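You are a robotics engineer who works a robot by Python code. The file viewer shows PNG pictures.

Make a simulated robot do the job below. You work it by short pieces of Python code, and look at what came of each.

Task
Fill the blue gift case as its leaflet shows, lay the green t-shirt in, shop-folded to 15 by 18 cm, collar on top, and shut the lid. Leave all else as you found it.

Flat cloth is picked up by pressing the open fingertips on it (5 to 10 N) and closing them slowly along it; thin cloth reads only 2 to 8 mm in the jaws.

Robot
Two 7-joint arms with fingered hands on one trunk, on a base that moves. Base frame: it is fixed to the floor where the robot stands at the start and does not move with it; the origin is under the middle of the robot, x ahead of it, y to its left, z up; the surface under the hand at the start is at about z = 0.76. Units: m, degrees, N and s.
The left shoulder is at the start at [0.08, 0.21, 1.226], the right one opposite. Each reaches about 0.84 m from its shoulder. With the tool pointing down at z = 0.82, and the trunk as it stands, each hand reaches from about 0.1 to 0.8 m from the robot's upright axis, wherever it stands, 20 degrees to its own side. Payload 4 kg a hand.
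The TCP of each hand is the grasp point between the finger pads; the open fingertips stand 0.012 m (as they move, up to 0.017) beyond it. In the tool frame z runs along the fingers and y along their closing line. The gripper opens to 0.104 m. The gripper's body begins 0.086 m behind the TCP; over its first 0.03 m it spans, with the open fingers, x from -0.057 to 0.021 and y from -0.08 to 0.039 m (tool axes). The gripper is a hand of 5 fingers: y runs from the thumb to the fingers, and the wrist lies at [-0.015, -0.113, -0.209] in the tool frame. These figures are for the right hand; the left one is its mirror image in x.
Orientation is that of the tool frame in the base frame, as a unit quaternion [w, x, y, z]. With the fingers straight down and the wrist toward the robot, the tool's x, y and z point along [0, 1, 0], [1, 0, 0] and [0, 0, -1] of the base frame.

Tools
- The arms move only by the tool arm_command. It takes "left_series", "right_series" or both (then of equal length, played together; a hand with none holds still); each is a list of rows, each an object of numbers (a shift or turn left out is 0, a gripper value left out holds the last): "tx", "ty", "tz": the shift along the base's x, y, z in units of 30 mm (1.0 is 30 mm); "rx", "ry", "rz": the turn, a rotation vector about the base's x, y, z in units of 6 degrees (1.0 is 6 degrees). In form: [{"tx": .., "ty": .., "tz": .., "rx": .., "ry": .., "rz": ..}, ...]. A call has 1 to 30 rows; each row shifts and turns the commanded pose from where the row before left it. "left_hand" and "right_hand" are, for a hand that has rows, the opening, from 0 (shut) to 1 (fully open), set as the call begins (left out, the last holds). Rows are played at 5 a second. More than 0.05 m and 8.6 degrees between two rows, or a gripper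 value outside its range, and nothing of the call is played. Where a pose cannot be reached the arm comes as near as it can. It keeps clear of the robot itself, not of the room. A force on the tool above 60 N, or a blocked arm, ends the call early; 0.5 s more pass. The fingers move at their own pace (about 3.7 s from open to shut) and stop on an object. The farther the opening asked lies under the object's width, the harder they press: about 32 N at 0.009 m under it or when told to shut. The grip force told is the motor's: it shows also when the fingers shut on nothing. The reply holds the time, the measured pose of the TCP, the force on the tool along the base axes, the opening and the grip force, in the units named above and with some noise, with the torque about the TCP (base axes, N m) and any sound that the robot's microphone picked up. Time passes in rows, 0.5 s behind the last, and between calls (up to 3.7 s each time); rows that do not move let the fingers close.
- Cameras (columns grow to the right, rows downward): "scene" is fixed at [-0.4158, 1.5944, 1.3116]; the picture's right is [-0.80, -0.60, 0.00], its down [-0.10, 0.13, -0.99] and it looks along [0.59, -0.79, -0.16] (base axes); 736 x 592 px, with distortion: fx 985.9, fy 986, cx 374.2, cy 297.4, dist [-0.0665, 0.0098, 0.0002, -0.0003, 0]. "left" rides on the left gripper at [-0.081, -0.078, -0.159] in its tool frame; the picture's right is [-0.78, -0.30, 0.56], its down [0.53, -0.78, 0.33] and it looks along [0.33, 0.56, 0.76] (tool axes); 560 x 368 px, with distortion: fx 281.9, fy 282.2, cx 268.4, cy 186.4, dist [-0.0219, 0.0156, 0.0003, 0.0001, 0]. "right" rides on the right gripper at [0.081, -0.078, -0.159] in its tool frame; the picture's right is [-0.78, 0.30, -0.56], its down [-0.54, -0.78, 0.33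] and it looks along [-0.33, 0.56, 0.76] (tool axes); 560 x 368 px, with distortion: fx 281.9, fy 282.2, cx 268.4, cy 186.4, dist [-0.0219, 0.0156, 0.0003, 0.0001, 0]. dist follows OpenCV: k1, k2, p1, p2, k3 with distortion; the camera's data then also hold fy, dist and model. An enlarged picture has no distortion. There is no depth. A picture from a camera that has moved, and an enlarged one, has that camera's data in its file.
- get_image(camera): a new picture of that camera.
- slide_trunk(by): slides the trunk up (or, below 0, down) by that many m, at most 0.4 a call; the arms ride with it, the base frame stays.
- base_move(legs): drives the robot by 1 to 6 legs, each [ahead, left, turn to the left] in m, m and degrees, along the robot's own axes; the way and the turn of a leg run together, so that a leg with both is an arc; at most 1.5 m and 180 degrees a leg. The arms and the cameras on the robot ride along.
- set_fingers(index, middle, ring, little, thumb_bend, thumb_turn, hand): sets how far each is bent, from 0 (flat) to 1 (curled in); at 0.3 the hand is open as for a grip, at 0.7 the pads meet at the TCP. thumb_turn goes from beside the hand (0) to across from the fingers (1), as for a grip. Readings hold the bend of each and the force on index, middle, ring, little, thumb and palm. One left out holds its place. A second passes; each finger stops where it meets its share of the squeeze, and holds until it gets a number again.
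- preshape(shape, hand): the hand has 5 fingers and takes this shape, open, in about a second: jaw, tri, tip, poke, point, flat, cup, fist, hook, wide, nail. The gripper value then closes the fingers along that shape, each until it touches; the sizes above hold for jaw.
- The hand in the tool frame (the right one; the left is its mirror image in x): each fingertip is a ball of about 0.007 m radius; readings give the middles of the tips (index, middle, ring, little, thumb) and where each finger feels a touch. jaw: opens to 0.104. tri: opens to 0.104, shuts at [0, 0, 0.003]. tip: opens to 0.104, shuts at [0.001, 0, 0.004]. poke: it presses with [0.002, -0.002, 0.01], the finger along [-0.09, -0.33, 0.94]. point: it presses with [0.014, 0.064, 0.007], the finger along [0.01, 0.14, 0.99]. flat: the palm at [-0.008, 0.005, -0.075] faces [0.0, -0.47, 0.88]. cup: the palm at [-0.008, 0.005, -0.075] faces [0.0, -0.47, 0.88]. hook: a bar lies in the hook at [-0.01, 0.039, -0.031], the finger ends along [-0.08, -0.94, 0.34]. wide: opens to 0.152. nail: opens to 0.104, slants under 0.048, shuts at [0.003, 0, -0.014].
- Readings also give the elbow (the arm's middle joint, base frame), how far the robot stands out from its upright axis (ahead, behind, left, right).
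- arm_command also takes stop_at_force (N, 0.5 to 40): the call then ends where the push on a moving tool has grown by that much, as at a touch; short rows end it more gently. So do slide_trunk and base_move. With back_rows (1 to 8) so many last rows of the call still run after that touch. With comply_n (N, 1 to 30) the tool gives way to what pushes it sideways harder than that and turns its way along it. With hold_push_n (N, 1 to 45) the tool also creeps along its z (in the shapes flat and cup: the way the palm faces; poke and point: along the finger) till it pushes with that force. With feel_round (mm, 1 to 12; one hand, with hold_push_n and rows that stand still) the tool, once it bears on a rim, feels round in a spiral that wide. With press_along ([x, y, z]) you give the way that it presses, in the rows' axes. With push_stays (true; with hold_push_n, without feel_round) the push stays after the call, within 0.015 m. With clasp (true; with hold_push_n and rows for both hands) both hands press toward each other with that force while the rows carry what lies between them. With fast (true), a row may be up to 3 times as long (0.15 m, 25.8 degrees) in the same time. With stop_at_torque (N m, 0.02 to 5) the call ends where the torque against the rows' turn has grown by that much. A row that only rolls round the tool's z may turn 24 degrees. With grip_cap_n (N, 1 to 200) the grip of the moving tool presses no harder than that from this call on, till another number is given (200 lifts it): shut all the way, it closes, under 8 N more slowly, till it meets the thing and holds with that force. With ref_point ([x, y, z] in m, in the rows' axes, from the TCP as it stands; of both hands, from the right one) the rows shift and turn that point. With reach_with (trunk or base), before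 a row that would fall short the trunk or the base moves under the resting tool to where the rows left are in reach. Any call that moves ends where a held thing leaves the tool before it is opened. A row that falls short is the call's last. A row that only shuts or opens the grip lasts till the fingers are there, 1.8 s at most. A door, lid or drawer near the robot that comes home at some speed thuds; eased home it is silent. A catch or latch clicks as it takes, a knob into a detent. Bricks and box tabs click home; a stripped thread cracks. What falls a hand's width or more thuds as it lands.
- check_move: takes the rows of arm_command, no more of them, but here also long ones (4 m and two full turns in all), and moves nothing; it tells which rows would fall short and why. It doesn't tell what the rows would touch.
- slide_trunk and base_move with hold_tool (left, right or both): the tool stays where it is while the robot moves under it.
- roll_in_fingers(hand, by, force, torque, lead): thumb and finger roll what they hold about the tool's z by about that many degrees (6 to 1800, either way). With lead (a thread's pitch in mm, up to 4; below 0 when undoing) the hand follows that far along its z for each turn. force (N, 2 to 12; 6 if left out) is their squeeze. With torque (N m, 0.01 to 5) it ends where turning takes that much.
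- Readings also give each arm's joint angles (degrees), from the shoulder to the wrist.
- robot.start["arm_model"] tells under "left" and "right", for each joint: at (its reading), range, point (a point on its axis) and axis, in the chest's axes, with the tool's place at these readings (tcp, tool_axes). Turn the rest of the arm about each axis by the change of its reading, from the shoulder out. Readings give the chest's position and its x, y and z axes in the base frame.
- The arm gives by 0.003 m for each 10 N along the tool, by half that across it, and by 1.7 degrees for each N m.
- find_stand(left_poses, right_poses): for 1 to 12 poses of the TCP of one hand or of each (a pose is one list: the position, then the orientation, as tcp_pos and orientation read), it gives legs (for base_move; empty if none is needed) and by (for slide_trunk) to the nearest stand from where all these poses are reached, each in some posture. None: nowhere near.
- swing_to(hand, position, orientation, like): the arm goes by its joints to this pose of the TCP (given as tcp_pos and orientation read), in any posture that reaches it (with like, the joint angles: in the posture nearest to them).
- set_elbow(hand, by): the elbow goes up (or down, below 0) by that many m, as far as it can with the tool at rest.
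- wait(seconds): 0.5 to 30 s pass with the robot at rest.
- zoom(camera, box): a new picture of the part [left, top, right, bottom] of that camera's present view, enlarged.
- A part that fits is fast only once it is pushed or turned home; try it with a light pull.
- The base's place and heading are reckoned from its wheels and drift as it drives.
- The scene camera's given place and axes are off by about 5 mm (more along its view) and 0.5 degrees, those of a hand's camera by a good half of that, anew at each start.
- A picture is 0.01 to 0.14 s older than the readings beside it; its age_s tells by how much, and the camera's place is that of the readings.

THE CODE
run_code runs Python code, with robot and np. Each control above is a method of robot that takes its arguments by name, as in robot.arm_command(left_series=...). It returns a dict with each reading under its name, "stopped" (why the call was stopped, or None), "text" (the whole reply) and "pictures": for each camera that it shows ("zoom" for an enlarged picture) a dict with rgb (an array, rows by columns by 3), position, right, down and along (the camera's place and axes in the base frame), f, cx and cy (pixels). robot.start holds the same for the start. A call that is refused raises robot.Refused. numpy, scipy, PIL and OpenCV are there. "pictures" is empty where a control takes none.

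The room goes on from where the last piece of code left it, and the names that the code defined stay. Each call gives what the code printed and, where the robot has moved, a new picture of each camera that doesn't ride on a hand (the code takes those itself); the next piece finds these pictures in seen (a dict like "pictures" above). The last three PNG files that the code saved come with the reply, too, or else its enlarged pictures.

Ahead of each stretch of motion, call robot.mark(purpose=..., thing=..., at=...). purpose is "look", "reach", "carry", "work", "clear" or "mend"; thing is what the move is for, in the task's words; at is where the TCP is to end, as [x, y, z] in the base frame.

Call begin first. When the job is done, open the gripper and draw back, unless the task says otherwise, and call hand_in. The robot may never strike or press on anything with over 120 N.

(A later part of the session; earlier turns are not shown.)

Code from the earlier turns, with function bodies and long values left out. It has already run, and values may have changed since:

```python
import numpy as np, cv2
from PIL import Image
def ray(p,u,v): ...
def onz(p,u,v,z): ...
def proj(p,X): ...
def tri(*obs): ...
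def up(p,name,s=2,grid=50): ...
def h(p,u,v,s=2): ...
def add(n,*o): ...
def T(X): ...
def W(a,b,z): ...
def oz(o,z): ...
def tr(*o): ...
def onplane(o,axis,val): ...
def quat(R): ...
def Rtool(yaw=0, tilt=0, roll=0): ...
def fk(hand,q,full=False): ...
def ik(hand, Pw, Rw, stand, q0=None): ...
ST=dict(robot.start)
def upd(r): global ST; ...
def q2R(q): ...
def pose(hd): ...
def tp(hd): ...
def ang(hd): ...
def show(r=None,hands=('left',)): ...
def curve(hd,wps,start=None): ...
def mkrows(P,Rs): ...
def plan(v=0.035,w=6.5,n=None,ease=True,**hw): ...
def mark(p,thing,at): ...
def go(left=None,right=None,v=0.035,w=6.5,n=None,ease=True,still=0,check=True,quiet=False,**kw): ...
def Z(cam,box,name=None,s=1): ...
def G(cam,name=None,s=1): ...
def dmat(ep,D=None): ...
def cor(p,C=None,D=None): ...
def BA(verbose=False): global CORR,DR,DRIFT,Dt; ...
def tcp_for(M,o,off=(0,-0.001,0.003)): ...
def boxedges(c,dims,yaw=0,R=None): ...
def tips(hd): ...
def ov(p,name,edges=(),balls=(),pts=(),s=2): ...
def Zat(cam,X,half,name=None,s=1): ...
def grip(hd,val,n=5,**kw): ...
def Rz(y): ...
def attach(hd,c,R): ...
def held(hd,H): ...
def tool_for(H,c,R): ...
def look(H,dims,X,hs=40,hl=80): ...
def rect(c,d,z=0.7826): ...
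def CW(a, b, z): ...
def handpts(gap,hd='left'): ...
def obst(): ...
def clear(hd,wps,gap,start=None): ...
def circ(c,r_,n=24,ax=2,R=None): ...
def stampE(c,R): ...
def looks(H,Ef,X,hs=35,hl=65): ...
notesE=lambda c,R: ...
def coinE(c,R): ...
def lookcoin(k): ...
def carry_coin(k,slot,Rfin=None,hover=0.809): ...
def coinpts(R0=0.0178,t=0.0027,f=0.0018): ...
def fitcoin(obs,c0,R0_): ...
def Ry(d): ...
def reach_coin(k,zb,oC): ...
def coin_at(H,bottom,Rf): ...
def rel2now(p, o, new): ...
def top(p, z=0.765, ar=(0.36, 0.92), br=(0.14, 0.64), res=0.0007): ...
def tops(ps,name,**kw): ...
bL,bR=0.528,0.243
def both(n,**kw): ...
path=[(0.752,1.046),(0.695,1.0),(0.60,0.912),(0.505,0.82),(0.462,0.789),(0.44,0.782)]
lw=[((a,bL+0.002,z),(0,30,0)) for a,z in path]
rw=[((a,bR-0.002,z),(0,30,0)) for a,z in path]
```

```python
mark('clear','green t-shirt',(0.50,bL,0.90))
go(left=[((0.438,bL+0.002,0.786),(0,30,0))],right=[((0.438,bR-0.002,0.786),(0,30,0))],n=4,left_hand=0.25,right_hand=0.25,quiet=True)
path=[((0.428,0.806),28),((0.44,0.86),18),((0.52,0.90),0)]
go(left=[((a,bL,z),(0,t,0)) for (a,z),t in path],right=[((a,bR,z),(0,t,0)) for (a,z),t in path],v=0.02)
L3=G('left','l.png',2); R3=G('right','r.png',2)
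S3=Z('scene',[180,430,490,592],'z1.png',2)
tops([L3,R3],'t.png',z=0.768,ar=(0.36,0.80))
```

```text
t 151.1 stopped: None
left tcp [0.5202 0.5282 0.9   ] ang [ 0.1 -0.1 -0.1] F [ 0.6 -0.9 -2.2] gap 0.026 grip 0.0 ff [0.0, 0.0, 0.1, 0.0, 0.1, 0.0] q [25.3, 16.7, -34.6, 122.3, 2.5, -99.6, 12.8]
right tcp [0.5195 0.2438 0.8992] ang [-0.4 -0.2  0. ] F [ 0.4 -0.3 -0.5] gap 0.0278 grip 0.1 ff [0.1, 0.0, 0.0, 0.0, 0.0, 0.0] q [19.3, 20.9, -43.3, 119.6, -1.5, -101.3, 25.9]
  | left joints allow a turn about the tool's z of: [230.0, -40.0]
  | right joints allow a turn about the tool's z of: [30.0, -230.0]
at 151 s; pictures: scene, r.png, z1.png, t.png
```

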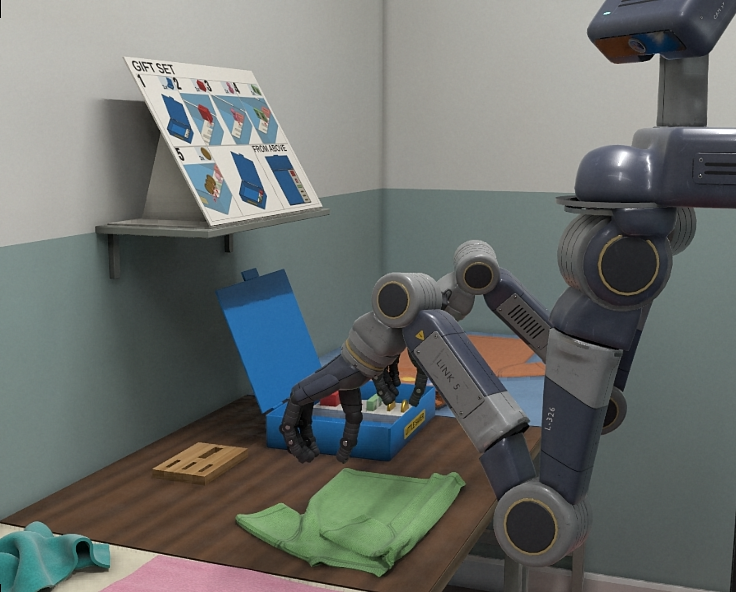

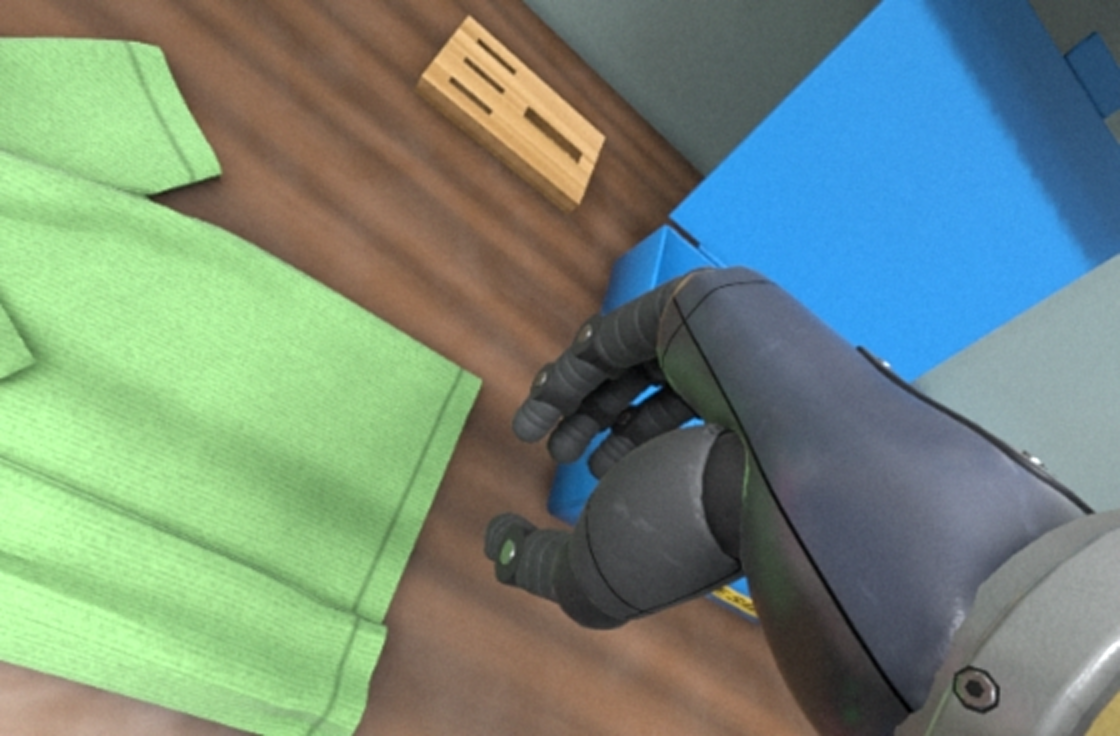

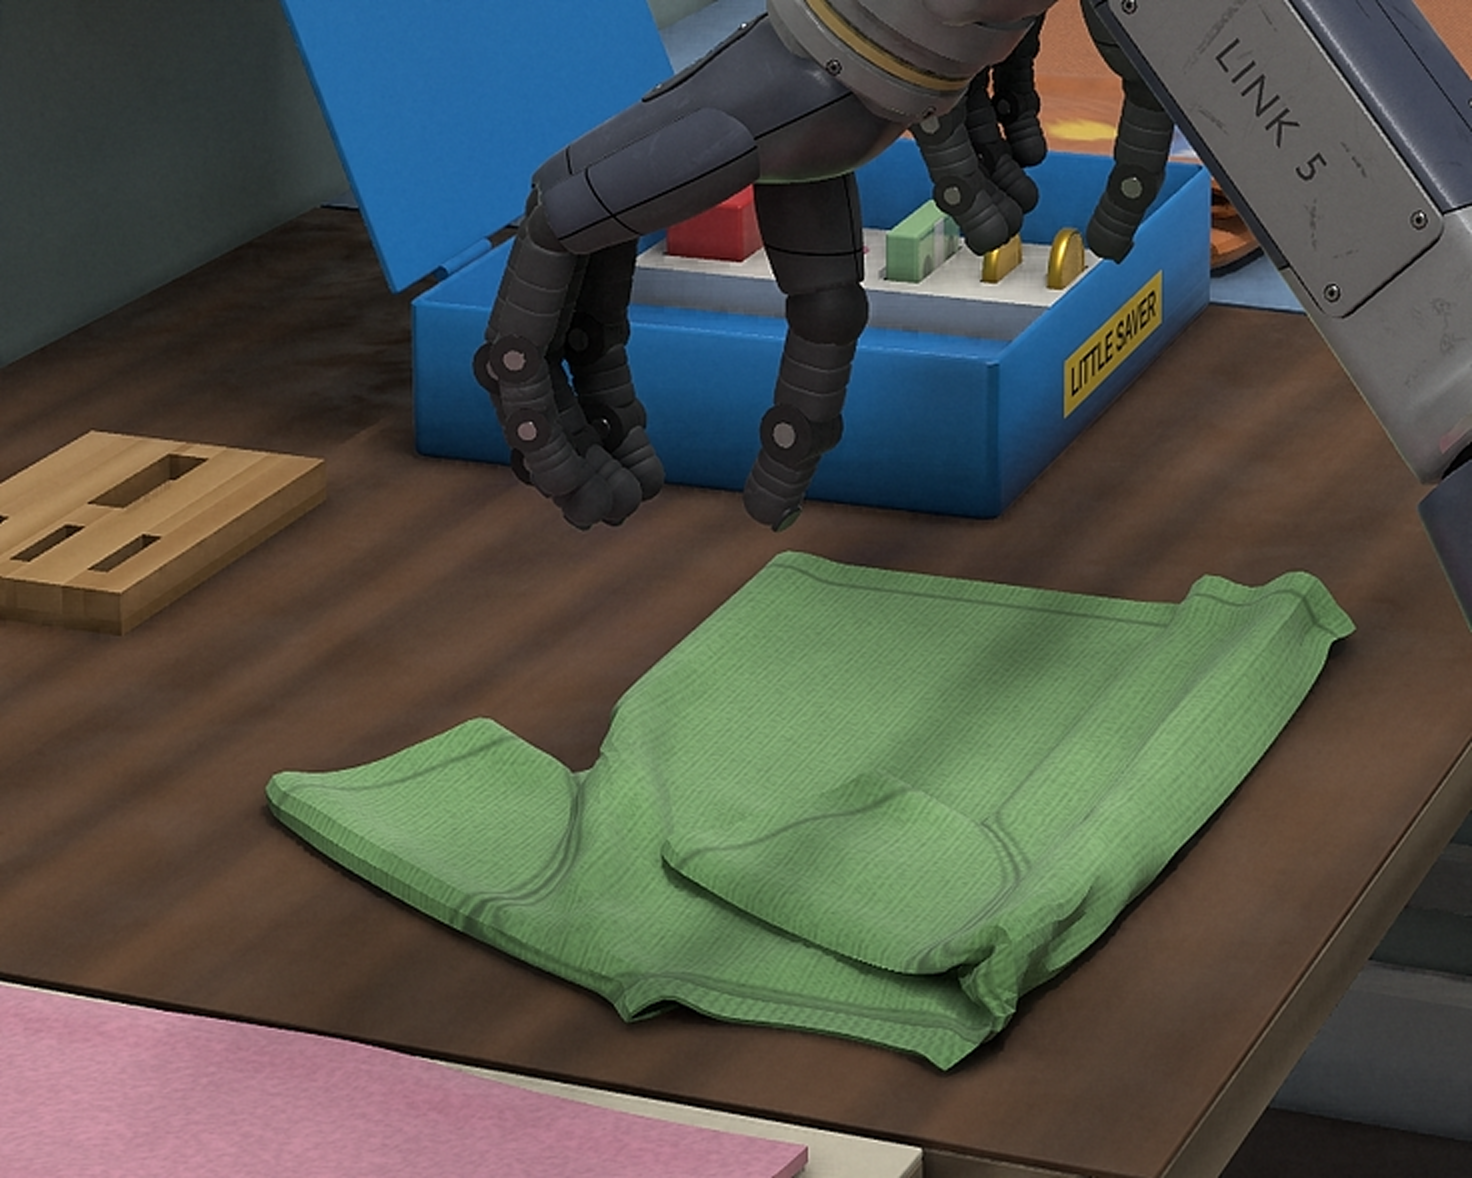

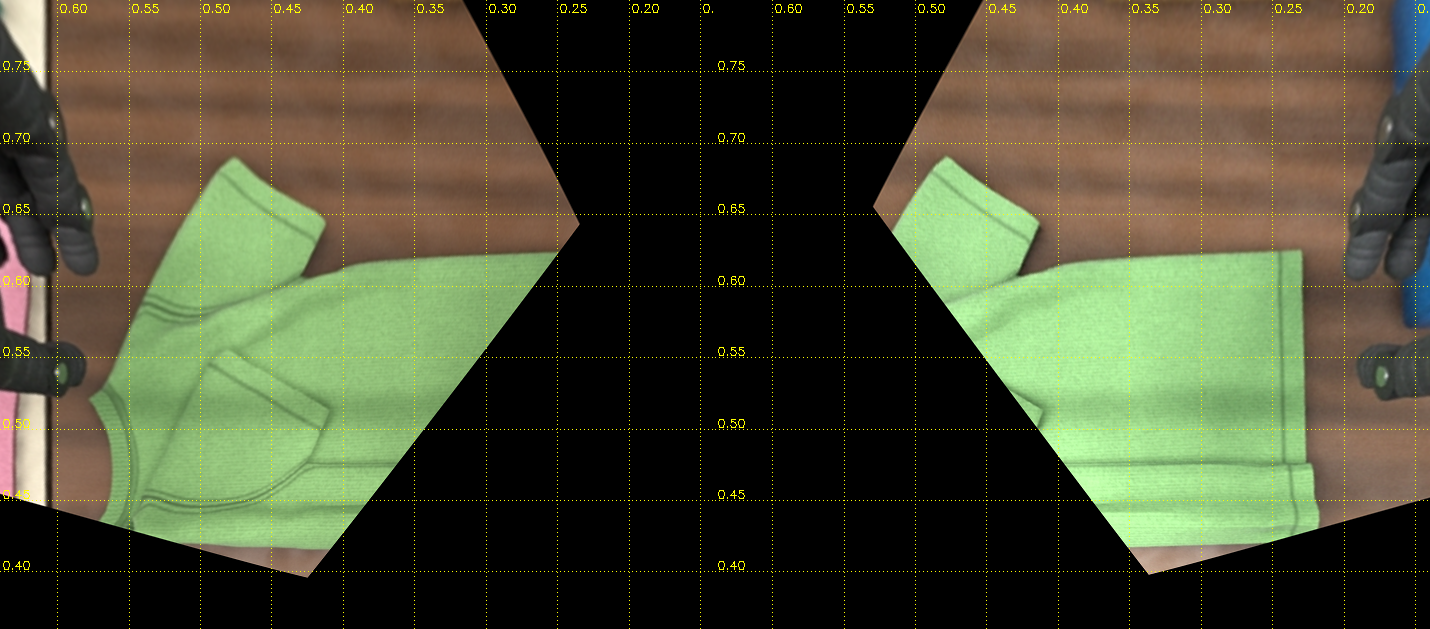

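```python
mark('reach','green t-shirt',(0.655,0.463,0.775))
go(left=[((0.625,0.475,0.83),(0,0,0)),((0.654,0.464,0.781),(0,0,0))],right=[((0.585,0.248,0.83),(0,0,0)),((0.601,0.249,0.780),(0,0,0))],v=0.02)
mark('work','green t-shirt',(0.654,0.464,0.773))
both(4,hold_push_n=7)
L4=G('left'); R4=G('right')
both(7,hold_push_n=7,left_hand=0.0,right_hand=0.0)
L5=G('left'); R5=G('right')
Image.fromarray(np.concatenate([np.concatenate([L4['rgb'],R4['rgb']],1),np.concatenate([L5['rgb'],R5['rgb']],1)],0)).save('l.png')
S3=Z('scene',[200,430,490,592],'z1.png',2)
tops([L5,R5,seen['scene']|{'cam':'scene'}][:2],'t.png',z=0.768,ar=(0.36,0.80))
```

```text
t 154.7 stopped: None
left tcp [0.6539 0.4641 0.7808] ang [ 0.1 -0.1 -0.1] F [-0.5 -0.2 -0.8] gap 0.026 grip 0.1 ff [0.1, 0.0, 0.0, 0.1, 0.1, 0.0] q [12.8, 28.0, -37.3, 81.1, 1.0, -69.9, 26.5]
right tcp [0.6006 0.2489 0.7809] ang [0.1 0.1 0.2] F [ 1.8 -0.8 -0.1] gap 0.0278 grip 0.1 ff [0.1, 0.1, 0.0, 0.0, 0.0, 0.0] q [19.0, 18.6, -42.2, 93.1, -2.6, -72.6, 25.3]
  | left joints allow a turn about the tool's z of: [120.0, -110.0]
  | right joints allow a turn about the tool's z of: [160.0, -190.0]
t 156.0 stopped: None
left tcp [0.6545 0.4643 0.7729] ang [ 0.1  0.4 -0.1] F [0.1 0.4 7.5] gap 0.0265 grip 0.0 ff [0.0, 0.1, 0.0, 0.1, 0.1, 0.1] q [12.8, 27.4, -37.3, 79.8, 0.4, -67.7, 26.6]
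right tcp [0.6003 0.2486 0.773 ] ang [0.1 0.3 0.2] F [-1.6 -0.9  8.2] gap 0.0281 grip 7.5 ff [0.0, 0.1, 0.0, 0.0, 0.0, 0.0] q [19.0, 18.0, -42.2, 91.7, -3.0, -70.8, 25.3]
  | left joints allow a turn about the tool's z of: [120.0, -110.0]
  | right joints allow a turn about the tool's z of: [150.0, -180.0]
t 158.0 stopped: stopped in row 1 (right hand): the held thing left the tool; the commanded pose is now the measured one
left tcp [0.656  0.4638 0.7744] ang [0.1 0.6 0. ] F [ 0.9  1.  -0.4] gap 0.0 grip 3.2 ff [0.0, 0.0, 0.0, 0.0, 0.0, 0.1] q [12.6, 27.6, -37.2, 79.9, 0.4, -67.9, 26.7]
right tcp [0.6013 0.2491 0.7723] ang [ 0.1  0.2 -0. ] F [-1.1 -1.3  7.3] gap 0.0 grip 0.1 ff [0.1, 0.0, 0.0, 0.1, 0.0, 0.0] q [18.8, 18.1, -42.2, 91.6, -3.1, -70.9, 25.4]
  | left joints allow a turn about the tool's z of: [120.0, -110.0]
  | right joints allow a turn about the tool's z of: [150.0, -180.0]
  | stopped in row 1 (right hand): the held thing left the tool; the commanded pose is now the measured one
at 159 s; pictures: scene, l.png, z1.png, t.png
```

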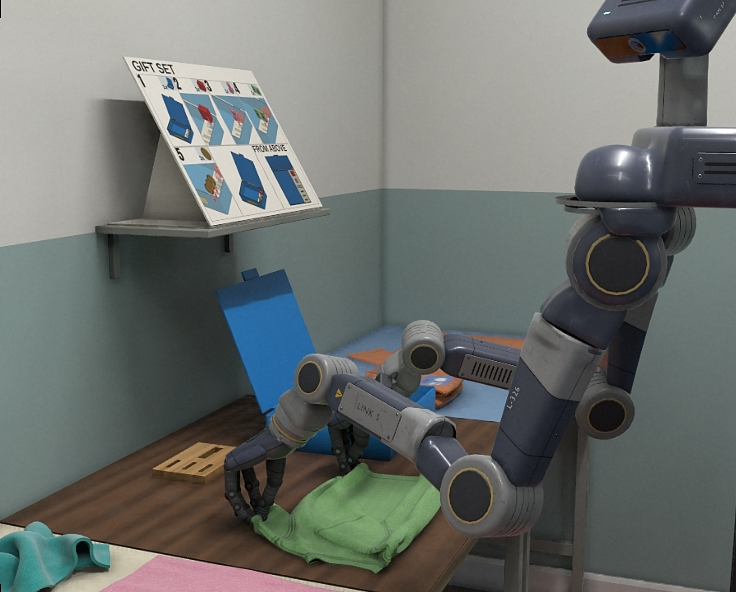

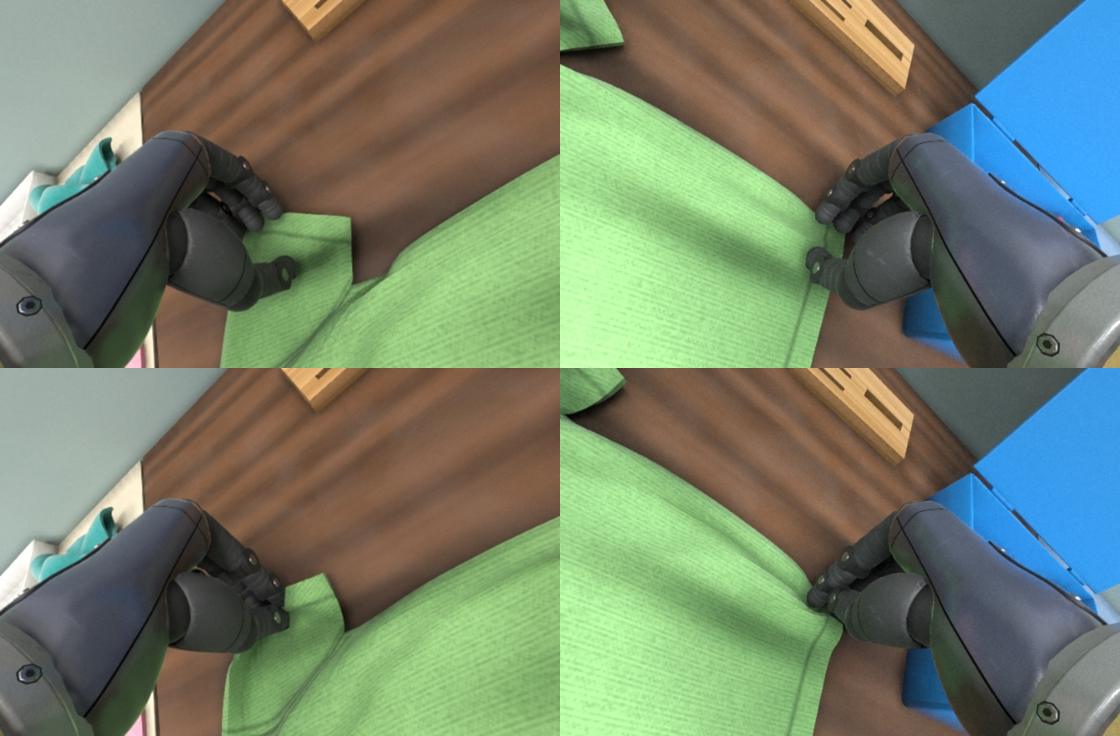

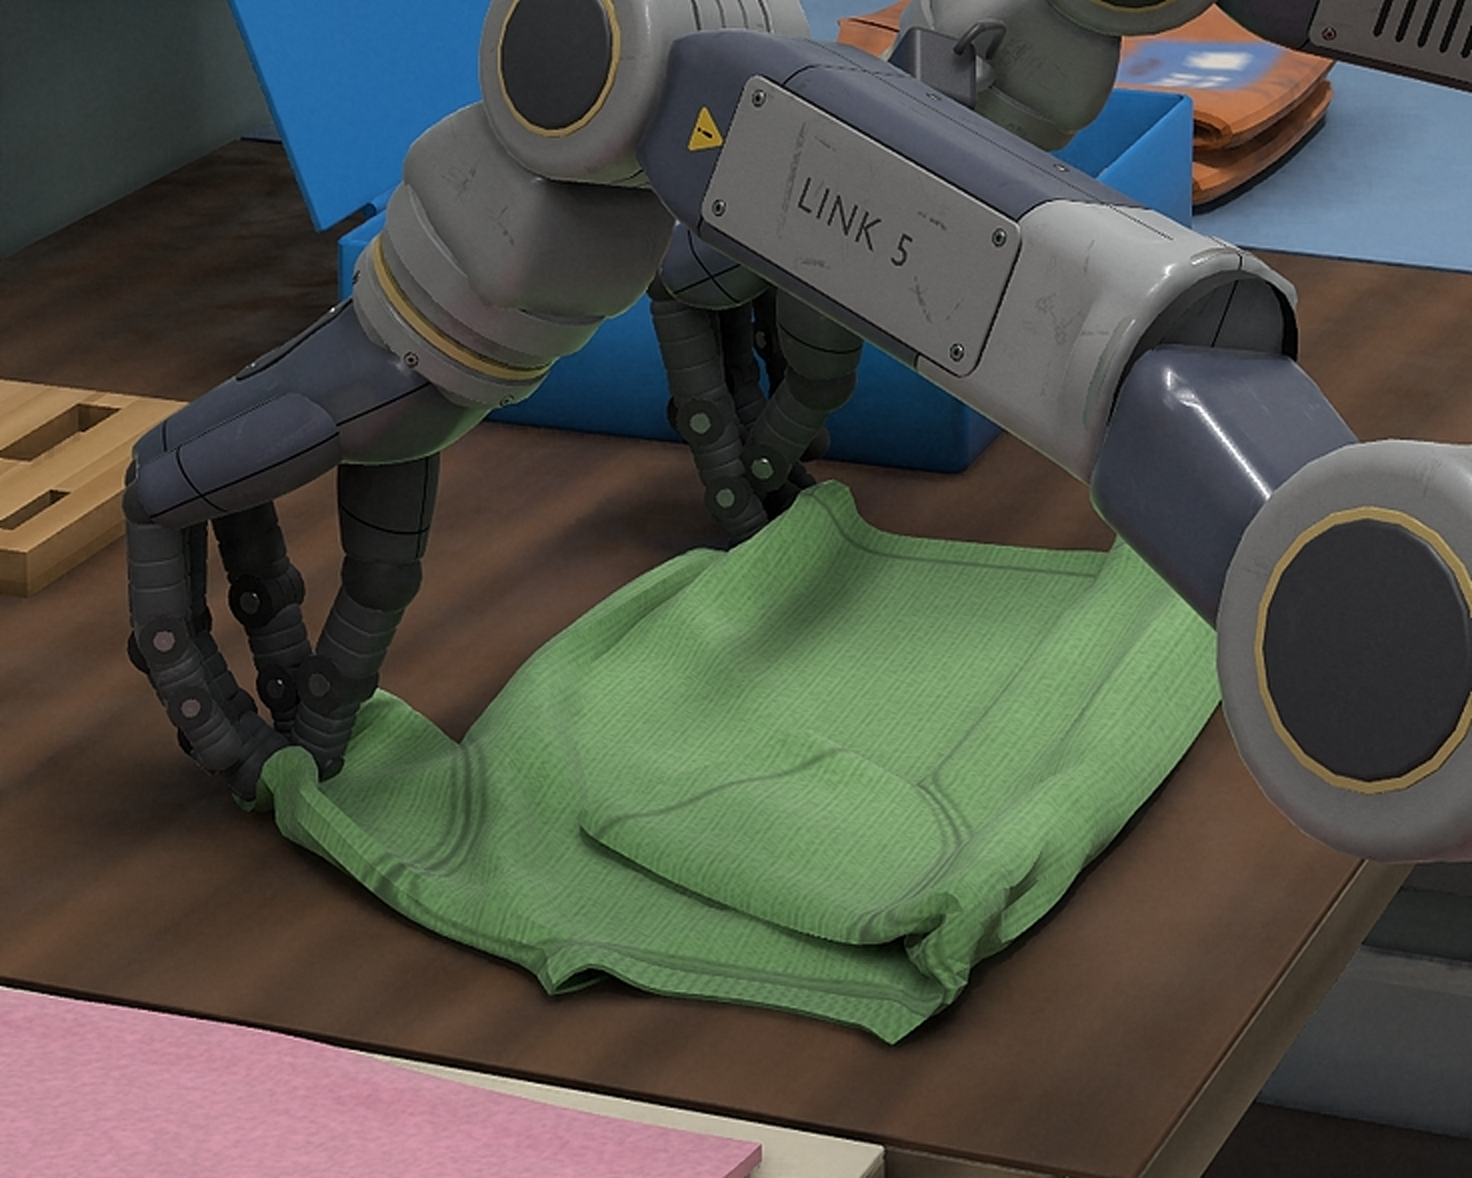

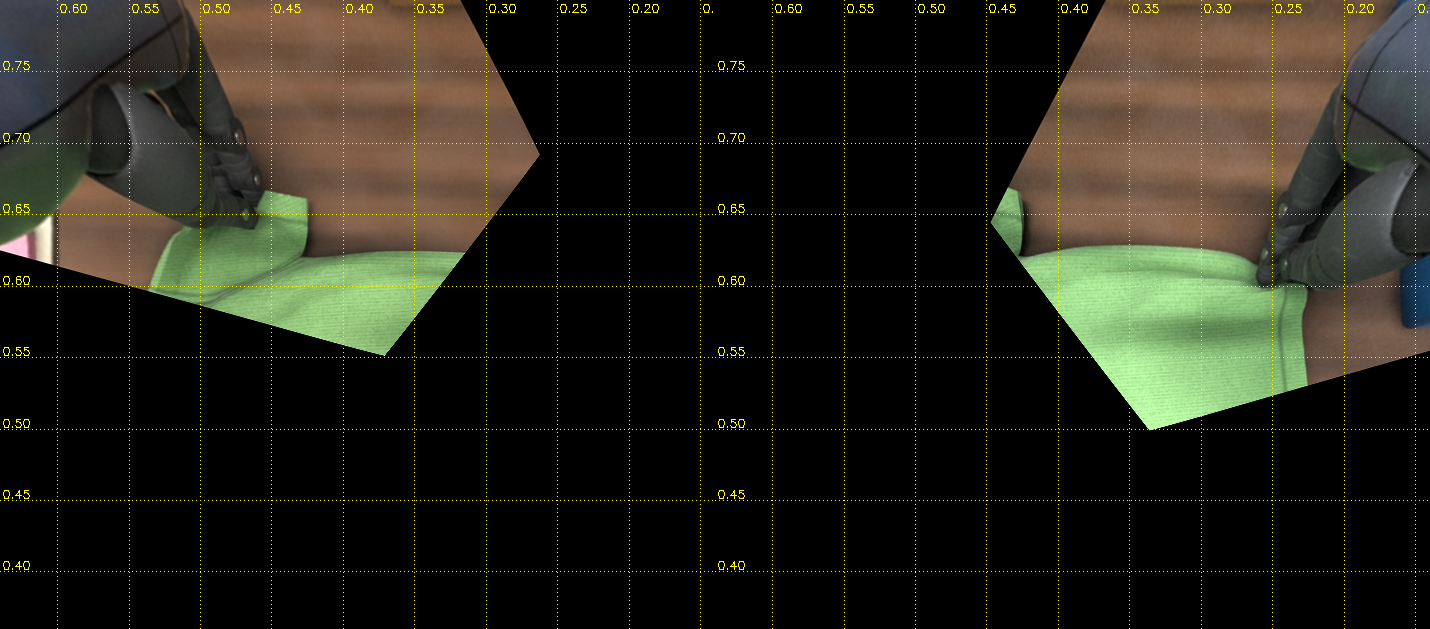

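```python
r=upd(robot.wait(seconds=0.5)); show(r,('left','right')); print(r['left_fingertips'],r['right_fingertips'],r['left_bend'],r['right_bend'])
Zat('right',tp('right'),70,'z1.png',2); Zat('left',tp('left'),70,'z2.png',2); Zat('scene',tp('right')+[-0.01,0,0.005],45,'z3.png');
```

```text
t 161.5 stopped: None
left tcp [0.656  0.464  0.7739] ang [0.1 0.4 0. ] F [ 0.3  1.2 -1.1] gap 0.0 grip 32.1 ff [0.0, 0.0, 0.0, 0.0, 0.1, 0.1] q [12.6, 27.6, -37.2, 79.9, 0.4, -68.0, 26.6]
right tcp [0.602  0.2491 0.7719] ang [0.1 0.3 0.1] F [ 3.5 -0.6  4.7] gap 0.0 grip 31.5 ff [0.0, 0.0, 0.1, 0.0, 0.1, 0.1] q [18.9, 18.1, -42.2, 91.5, -3.1, -70.8, 25.5]
[[-0.0056, 0.0021, 0.0038], [0.0109, 0.0039, 0.0038], [0.0281, -0.0009, 0.0011], [0.0429, 0.0024, -0.0123], [0.0016, -0.0067, 0.0028]] [[0.0063, -0.0006, 0.0027], [-0.0112, -0.0067, 0.0], [-0.0271, 0.0, -0.0004], [-0.043, 0.0021, -0.0126], [-0.0026, 0.0152, -0.0051]] [0.7, 0.71, 0.72, 0.72, 0.7, 1.0] [0.72, 0.74, 0.72, 0.72, 0.75, 1.0]
at 163 s; pictures: scene, z1.png, z2.png, z3.png
```

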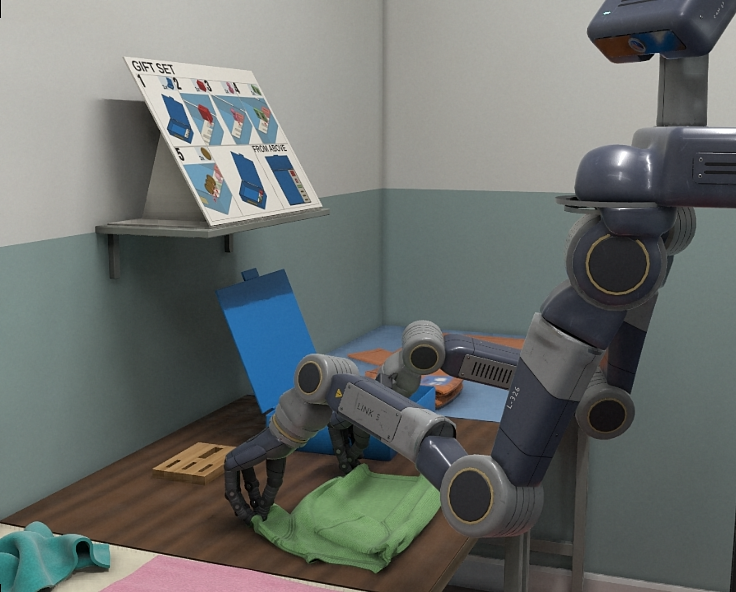

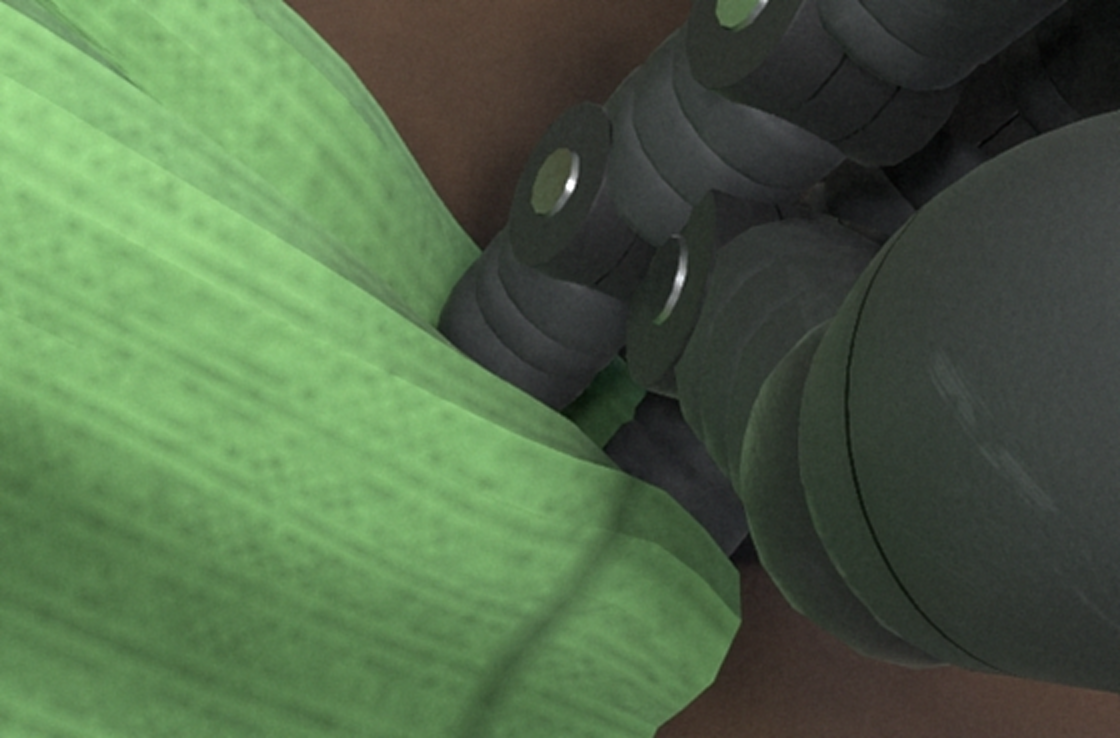

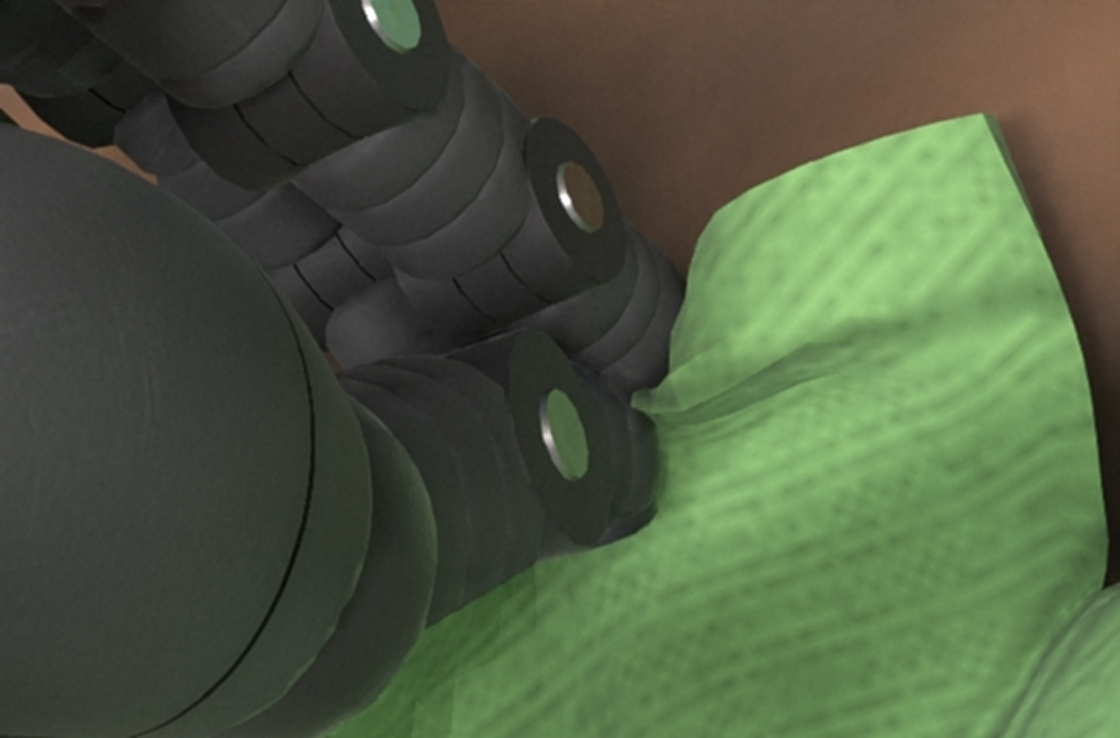

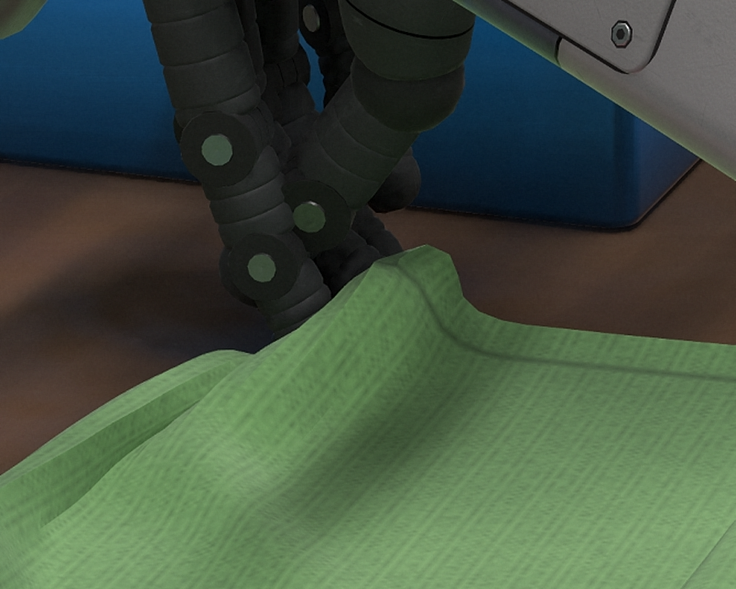

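```python
mark('mend','green t-shirt',(0.60,0.255,0.80))
go(right=[((0.603,0.25,0.785),(0,0,0)),((0.60,0.255,0.803),(0,1,0))],n=8,right_hand=0.36)
R4=G('right','r.png',2); S3=Z('scene',[290,430,440,530],'z1.png',2)
tops([R4],'t.png',z=0.766,ar=(0.46,0.72),br=(0.16,0.46),res=0.0004)
print(ST['right_fingertips'])
```

```text
t 165.7 stopped: None
right tcp [0.5989 0.2548 0.7995] ang [ 0.1  0.6 -0.2] F [ 0.4 -1.6 -0.5] gap 0.0253 grip 0.1 ff [0.0, 0.0, 0.1, 0.1, 0.0, 0.0] q [17.2, 20.0, -41.9, 95.3, -3.1, -76.2, 26.5]
  | right joints allow a turn about the tool's z of: [80.0, -190.0]
[[0.0089, 0.0238, 0.0064], [-0.0116, 0.0197, 0.001], [-0.0268, 0.0266, 0.0009], [-0.0434, 0.0291, -0.0126], [-0.0019, -0.0225, -0.0013]]
at 166 s; pictures: scene, r.png, z1.png, t.png
```

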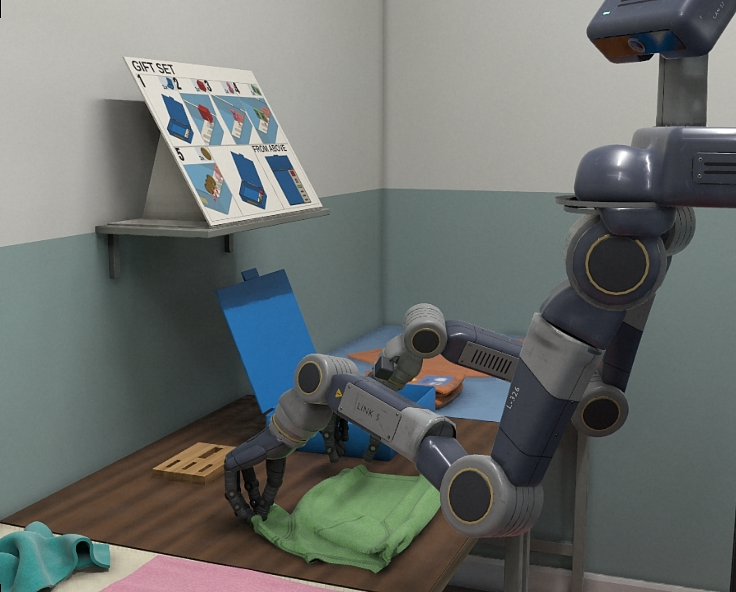

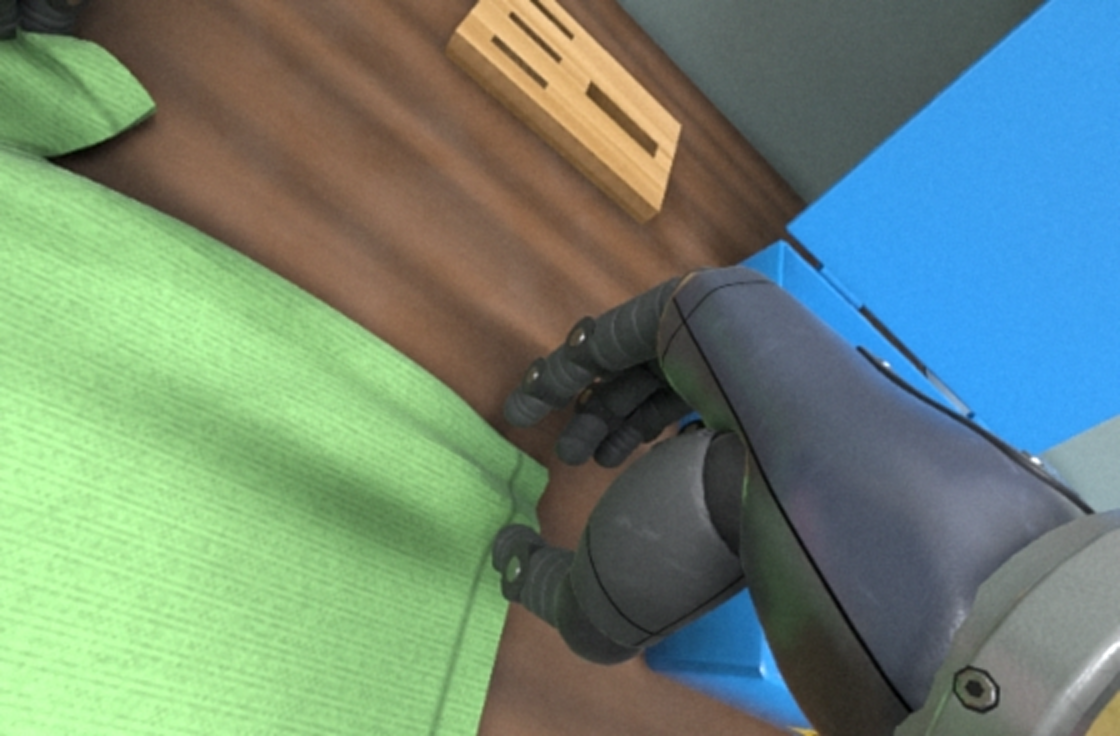

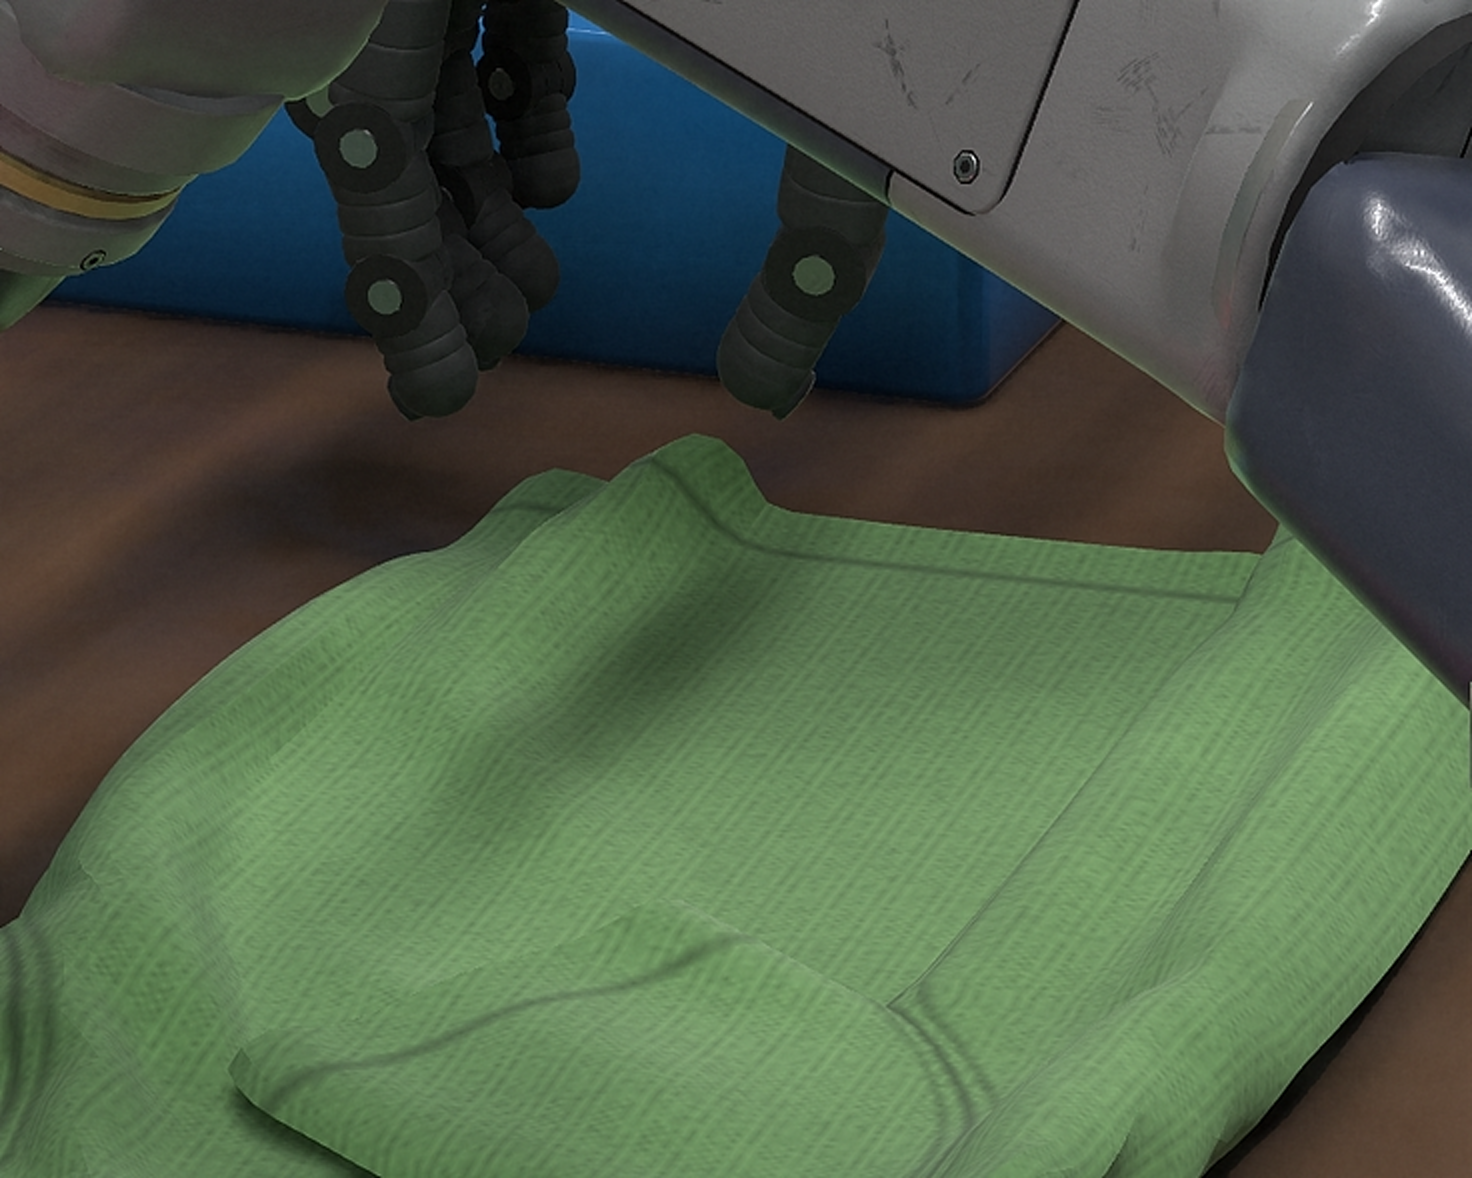

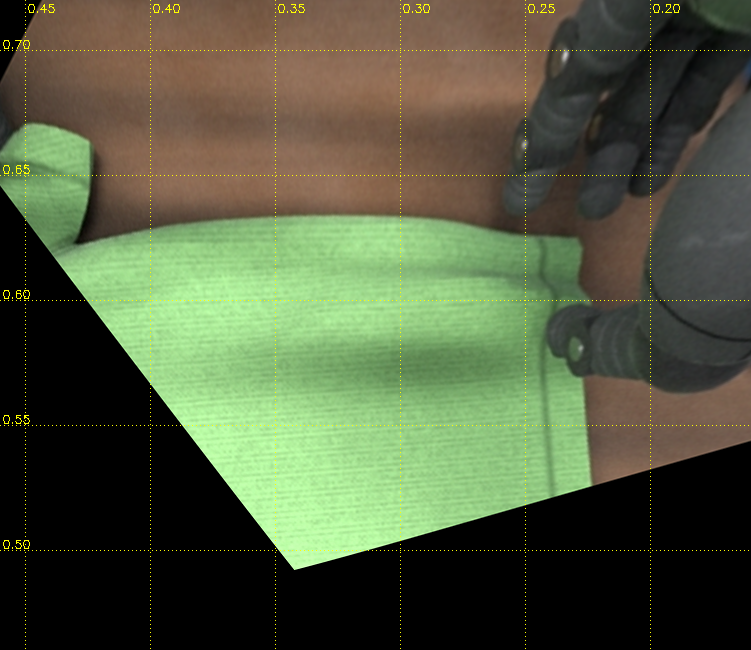

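```python
r=upd(robot.wait(seconds=0.5)); print(r['right_fingertips'],r['right_bend'],r['right_finger_gap'],r['right_grasp_force'])
```

```text
[[0.006, 0.0255, 0.005], [-0.0112, 0.0267, 0.003], [-0.0277, 0.0274, 0.0], [-0.0434, 0.0291, -0.0126], [-0.0008, -0.0268, 0.0024]] [0.55, 0.55, 0.55, 0.55, 0.52, 1.0] 0.0398 0.1
at 166 s; pictures: scene
```

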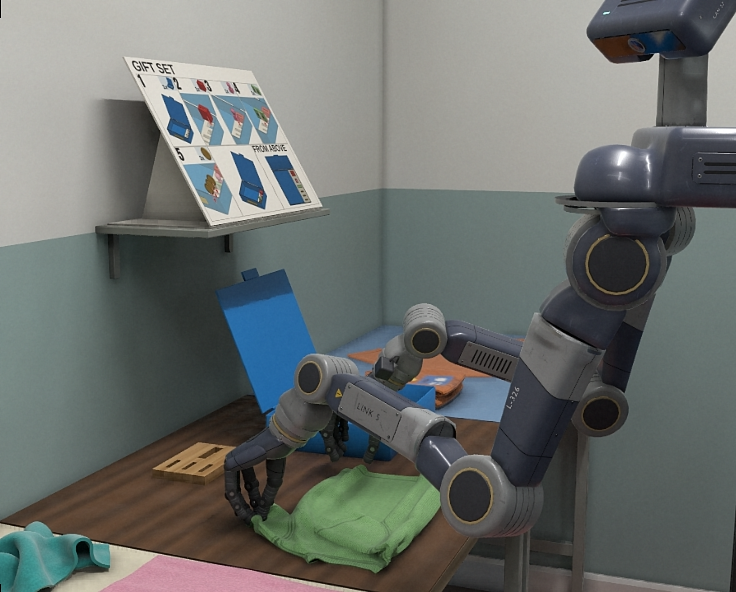

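```python
mark('mend','green t-shirt',(0.606,0.254,0.773))
go(right=[((0.606,0.254,0.782),(0,2,0))],n=5,right_hand=0.30,grip_cap_n=16)
def one(hd,n,**kw):
    r=upd(robot.arm_command(**{hd+'_series':[dict(tx=0)]*n},**kw)); show(r,(hd,)); print(r[hd+'_fingertips']); return r
one('right',4,hold_push_n=6)
R4=G('right')
one('right',7,hold_push_n=6,right_hand=0.0)
Zat('right',tp('right'),70,'z1.png',2); Zat('scene',tp('right')+[-0.01,0,0.005],45,'z3.png');
```

```text
t 167.8 stopped: None
right tcp [0.606  0.2545 0.7821] ang [0.1 1.8 0.3] F [ 0.8 -1.3  1.6] gap 0.0308 grip 0.1 ff [0.0, 0.0, 0.1, 0.0, 0.1, 0.0] q [17.7, 18.6, -41.8, 92.5, -3.9, -70.9, 26.5]
  | right joints allow a turn about the tool's z of: [160.0, -190.0]
t 168.9 stopped: None
right tcp [0.606  0.2544 0.7769] ang [0.1 1.8 0.3] F [ 1.8 -1.6 -0.4] gap 0.0306 grip 0.0 ff [0.1, 0.1, 0.0, 0.0, 0.0, 0.0] q [17.8, 18.1, -41.8, 91.9, -4.2, -69.9, 26.5]
  | right joints allow a turn about the tool's z of: [150.0, -190.0]
[[0.0056, 0.0224, 0.0043], [-0.0113, 0.0234, 0.0039], [-0.027, 0.0233, -0.0005], [-0.0428, 0.0258, -0.0121], [-0.0001, -0.0238, 0.0029]]
t 172.2 stopped: None
right tcp [0.6074 0.2545 0.7745] ang [0.1 2.2 0.2] F [ 0.  -2.2  6.2] gap 0.0 grip 16.1 ff [0.1, 0.0, 0.0, 0.1, 0.0, 0.0] q [17.8, 18.0, -41.8, 91.3, -4.4, -69.0, 26.5]
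  | right joints allow a turn about the tool's z of: [150.0, -190.0]
[[0.006, 0.0054, 0.0043], [-0.0115, 0.0021, 0.0055], [-0.0274, -0.0008, 0.0002], [-0.0434, 0.0015, -0.0122], [0.0004, -0.0072, 0.0045]]
at 172 s; pictures: scene, z1.png, z3.png
```

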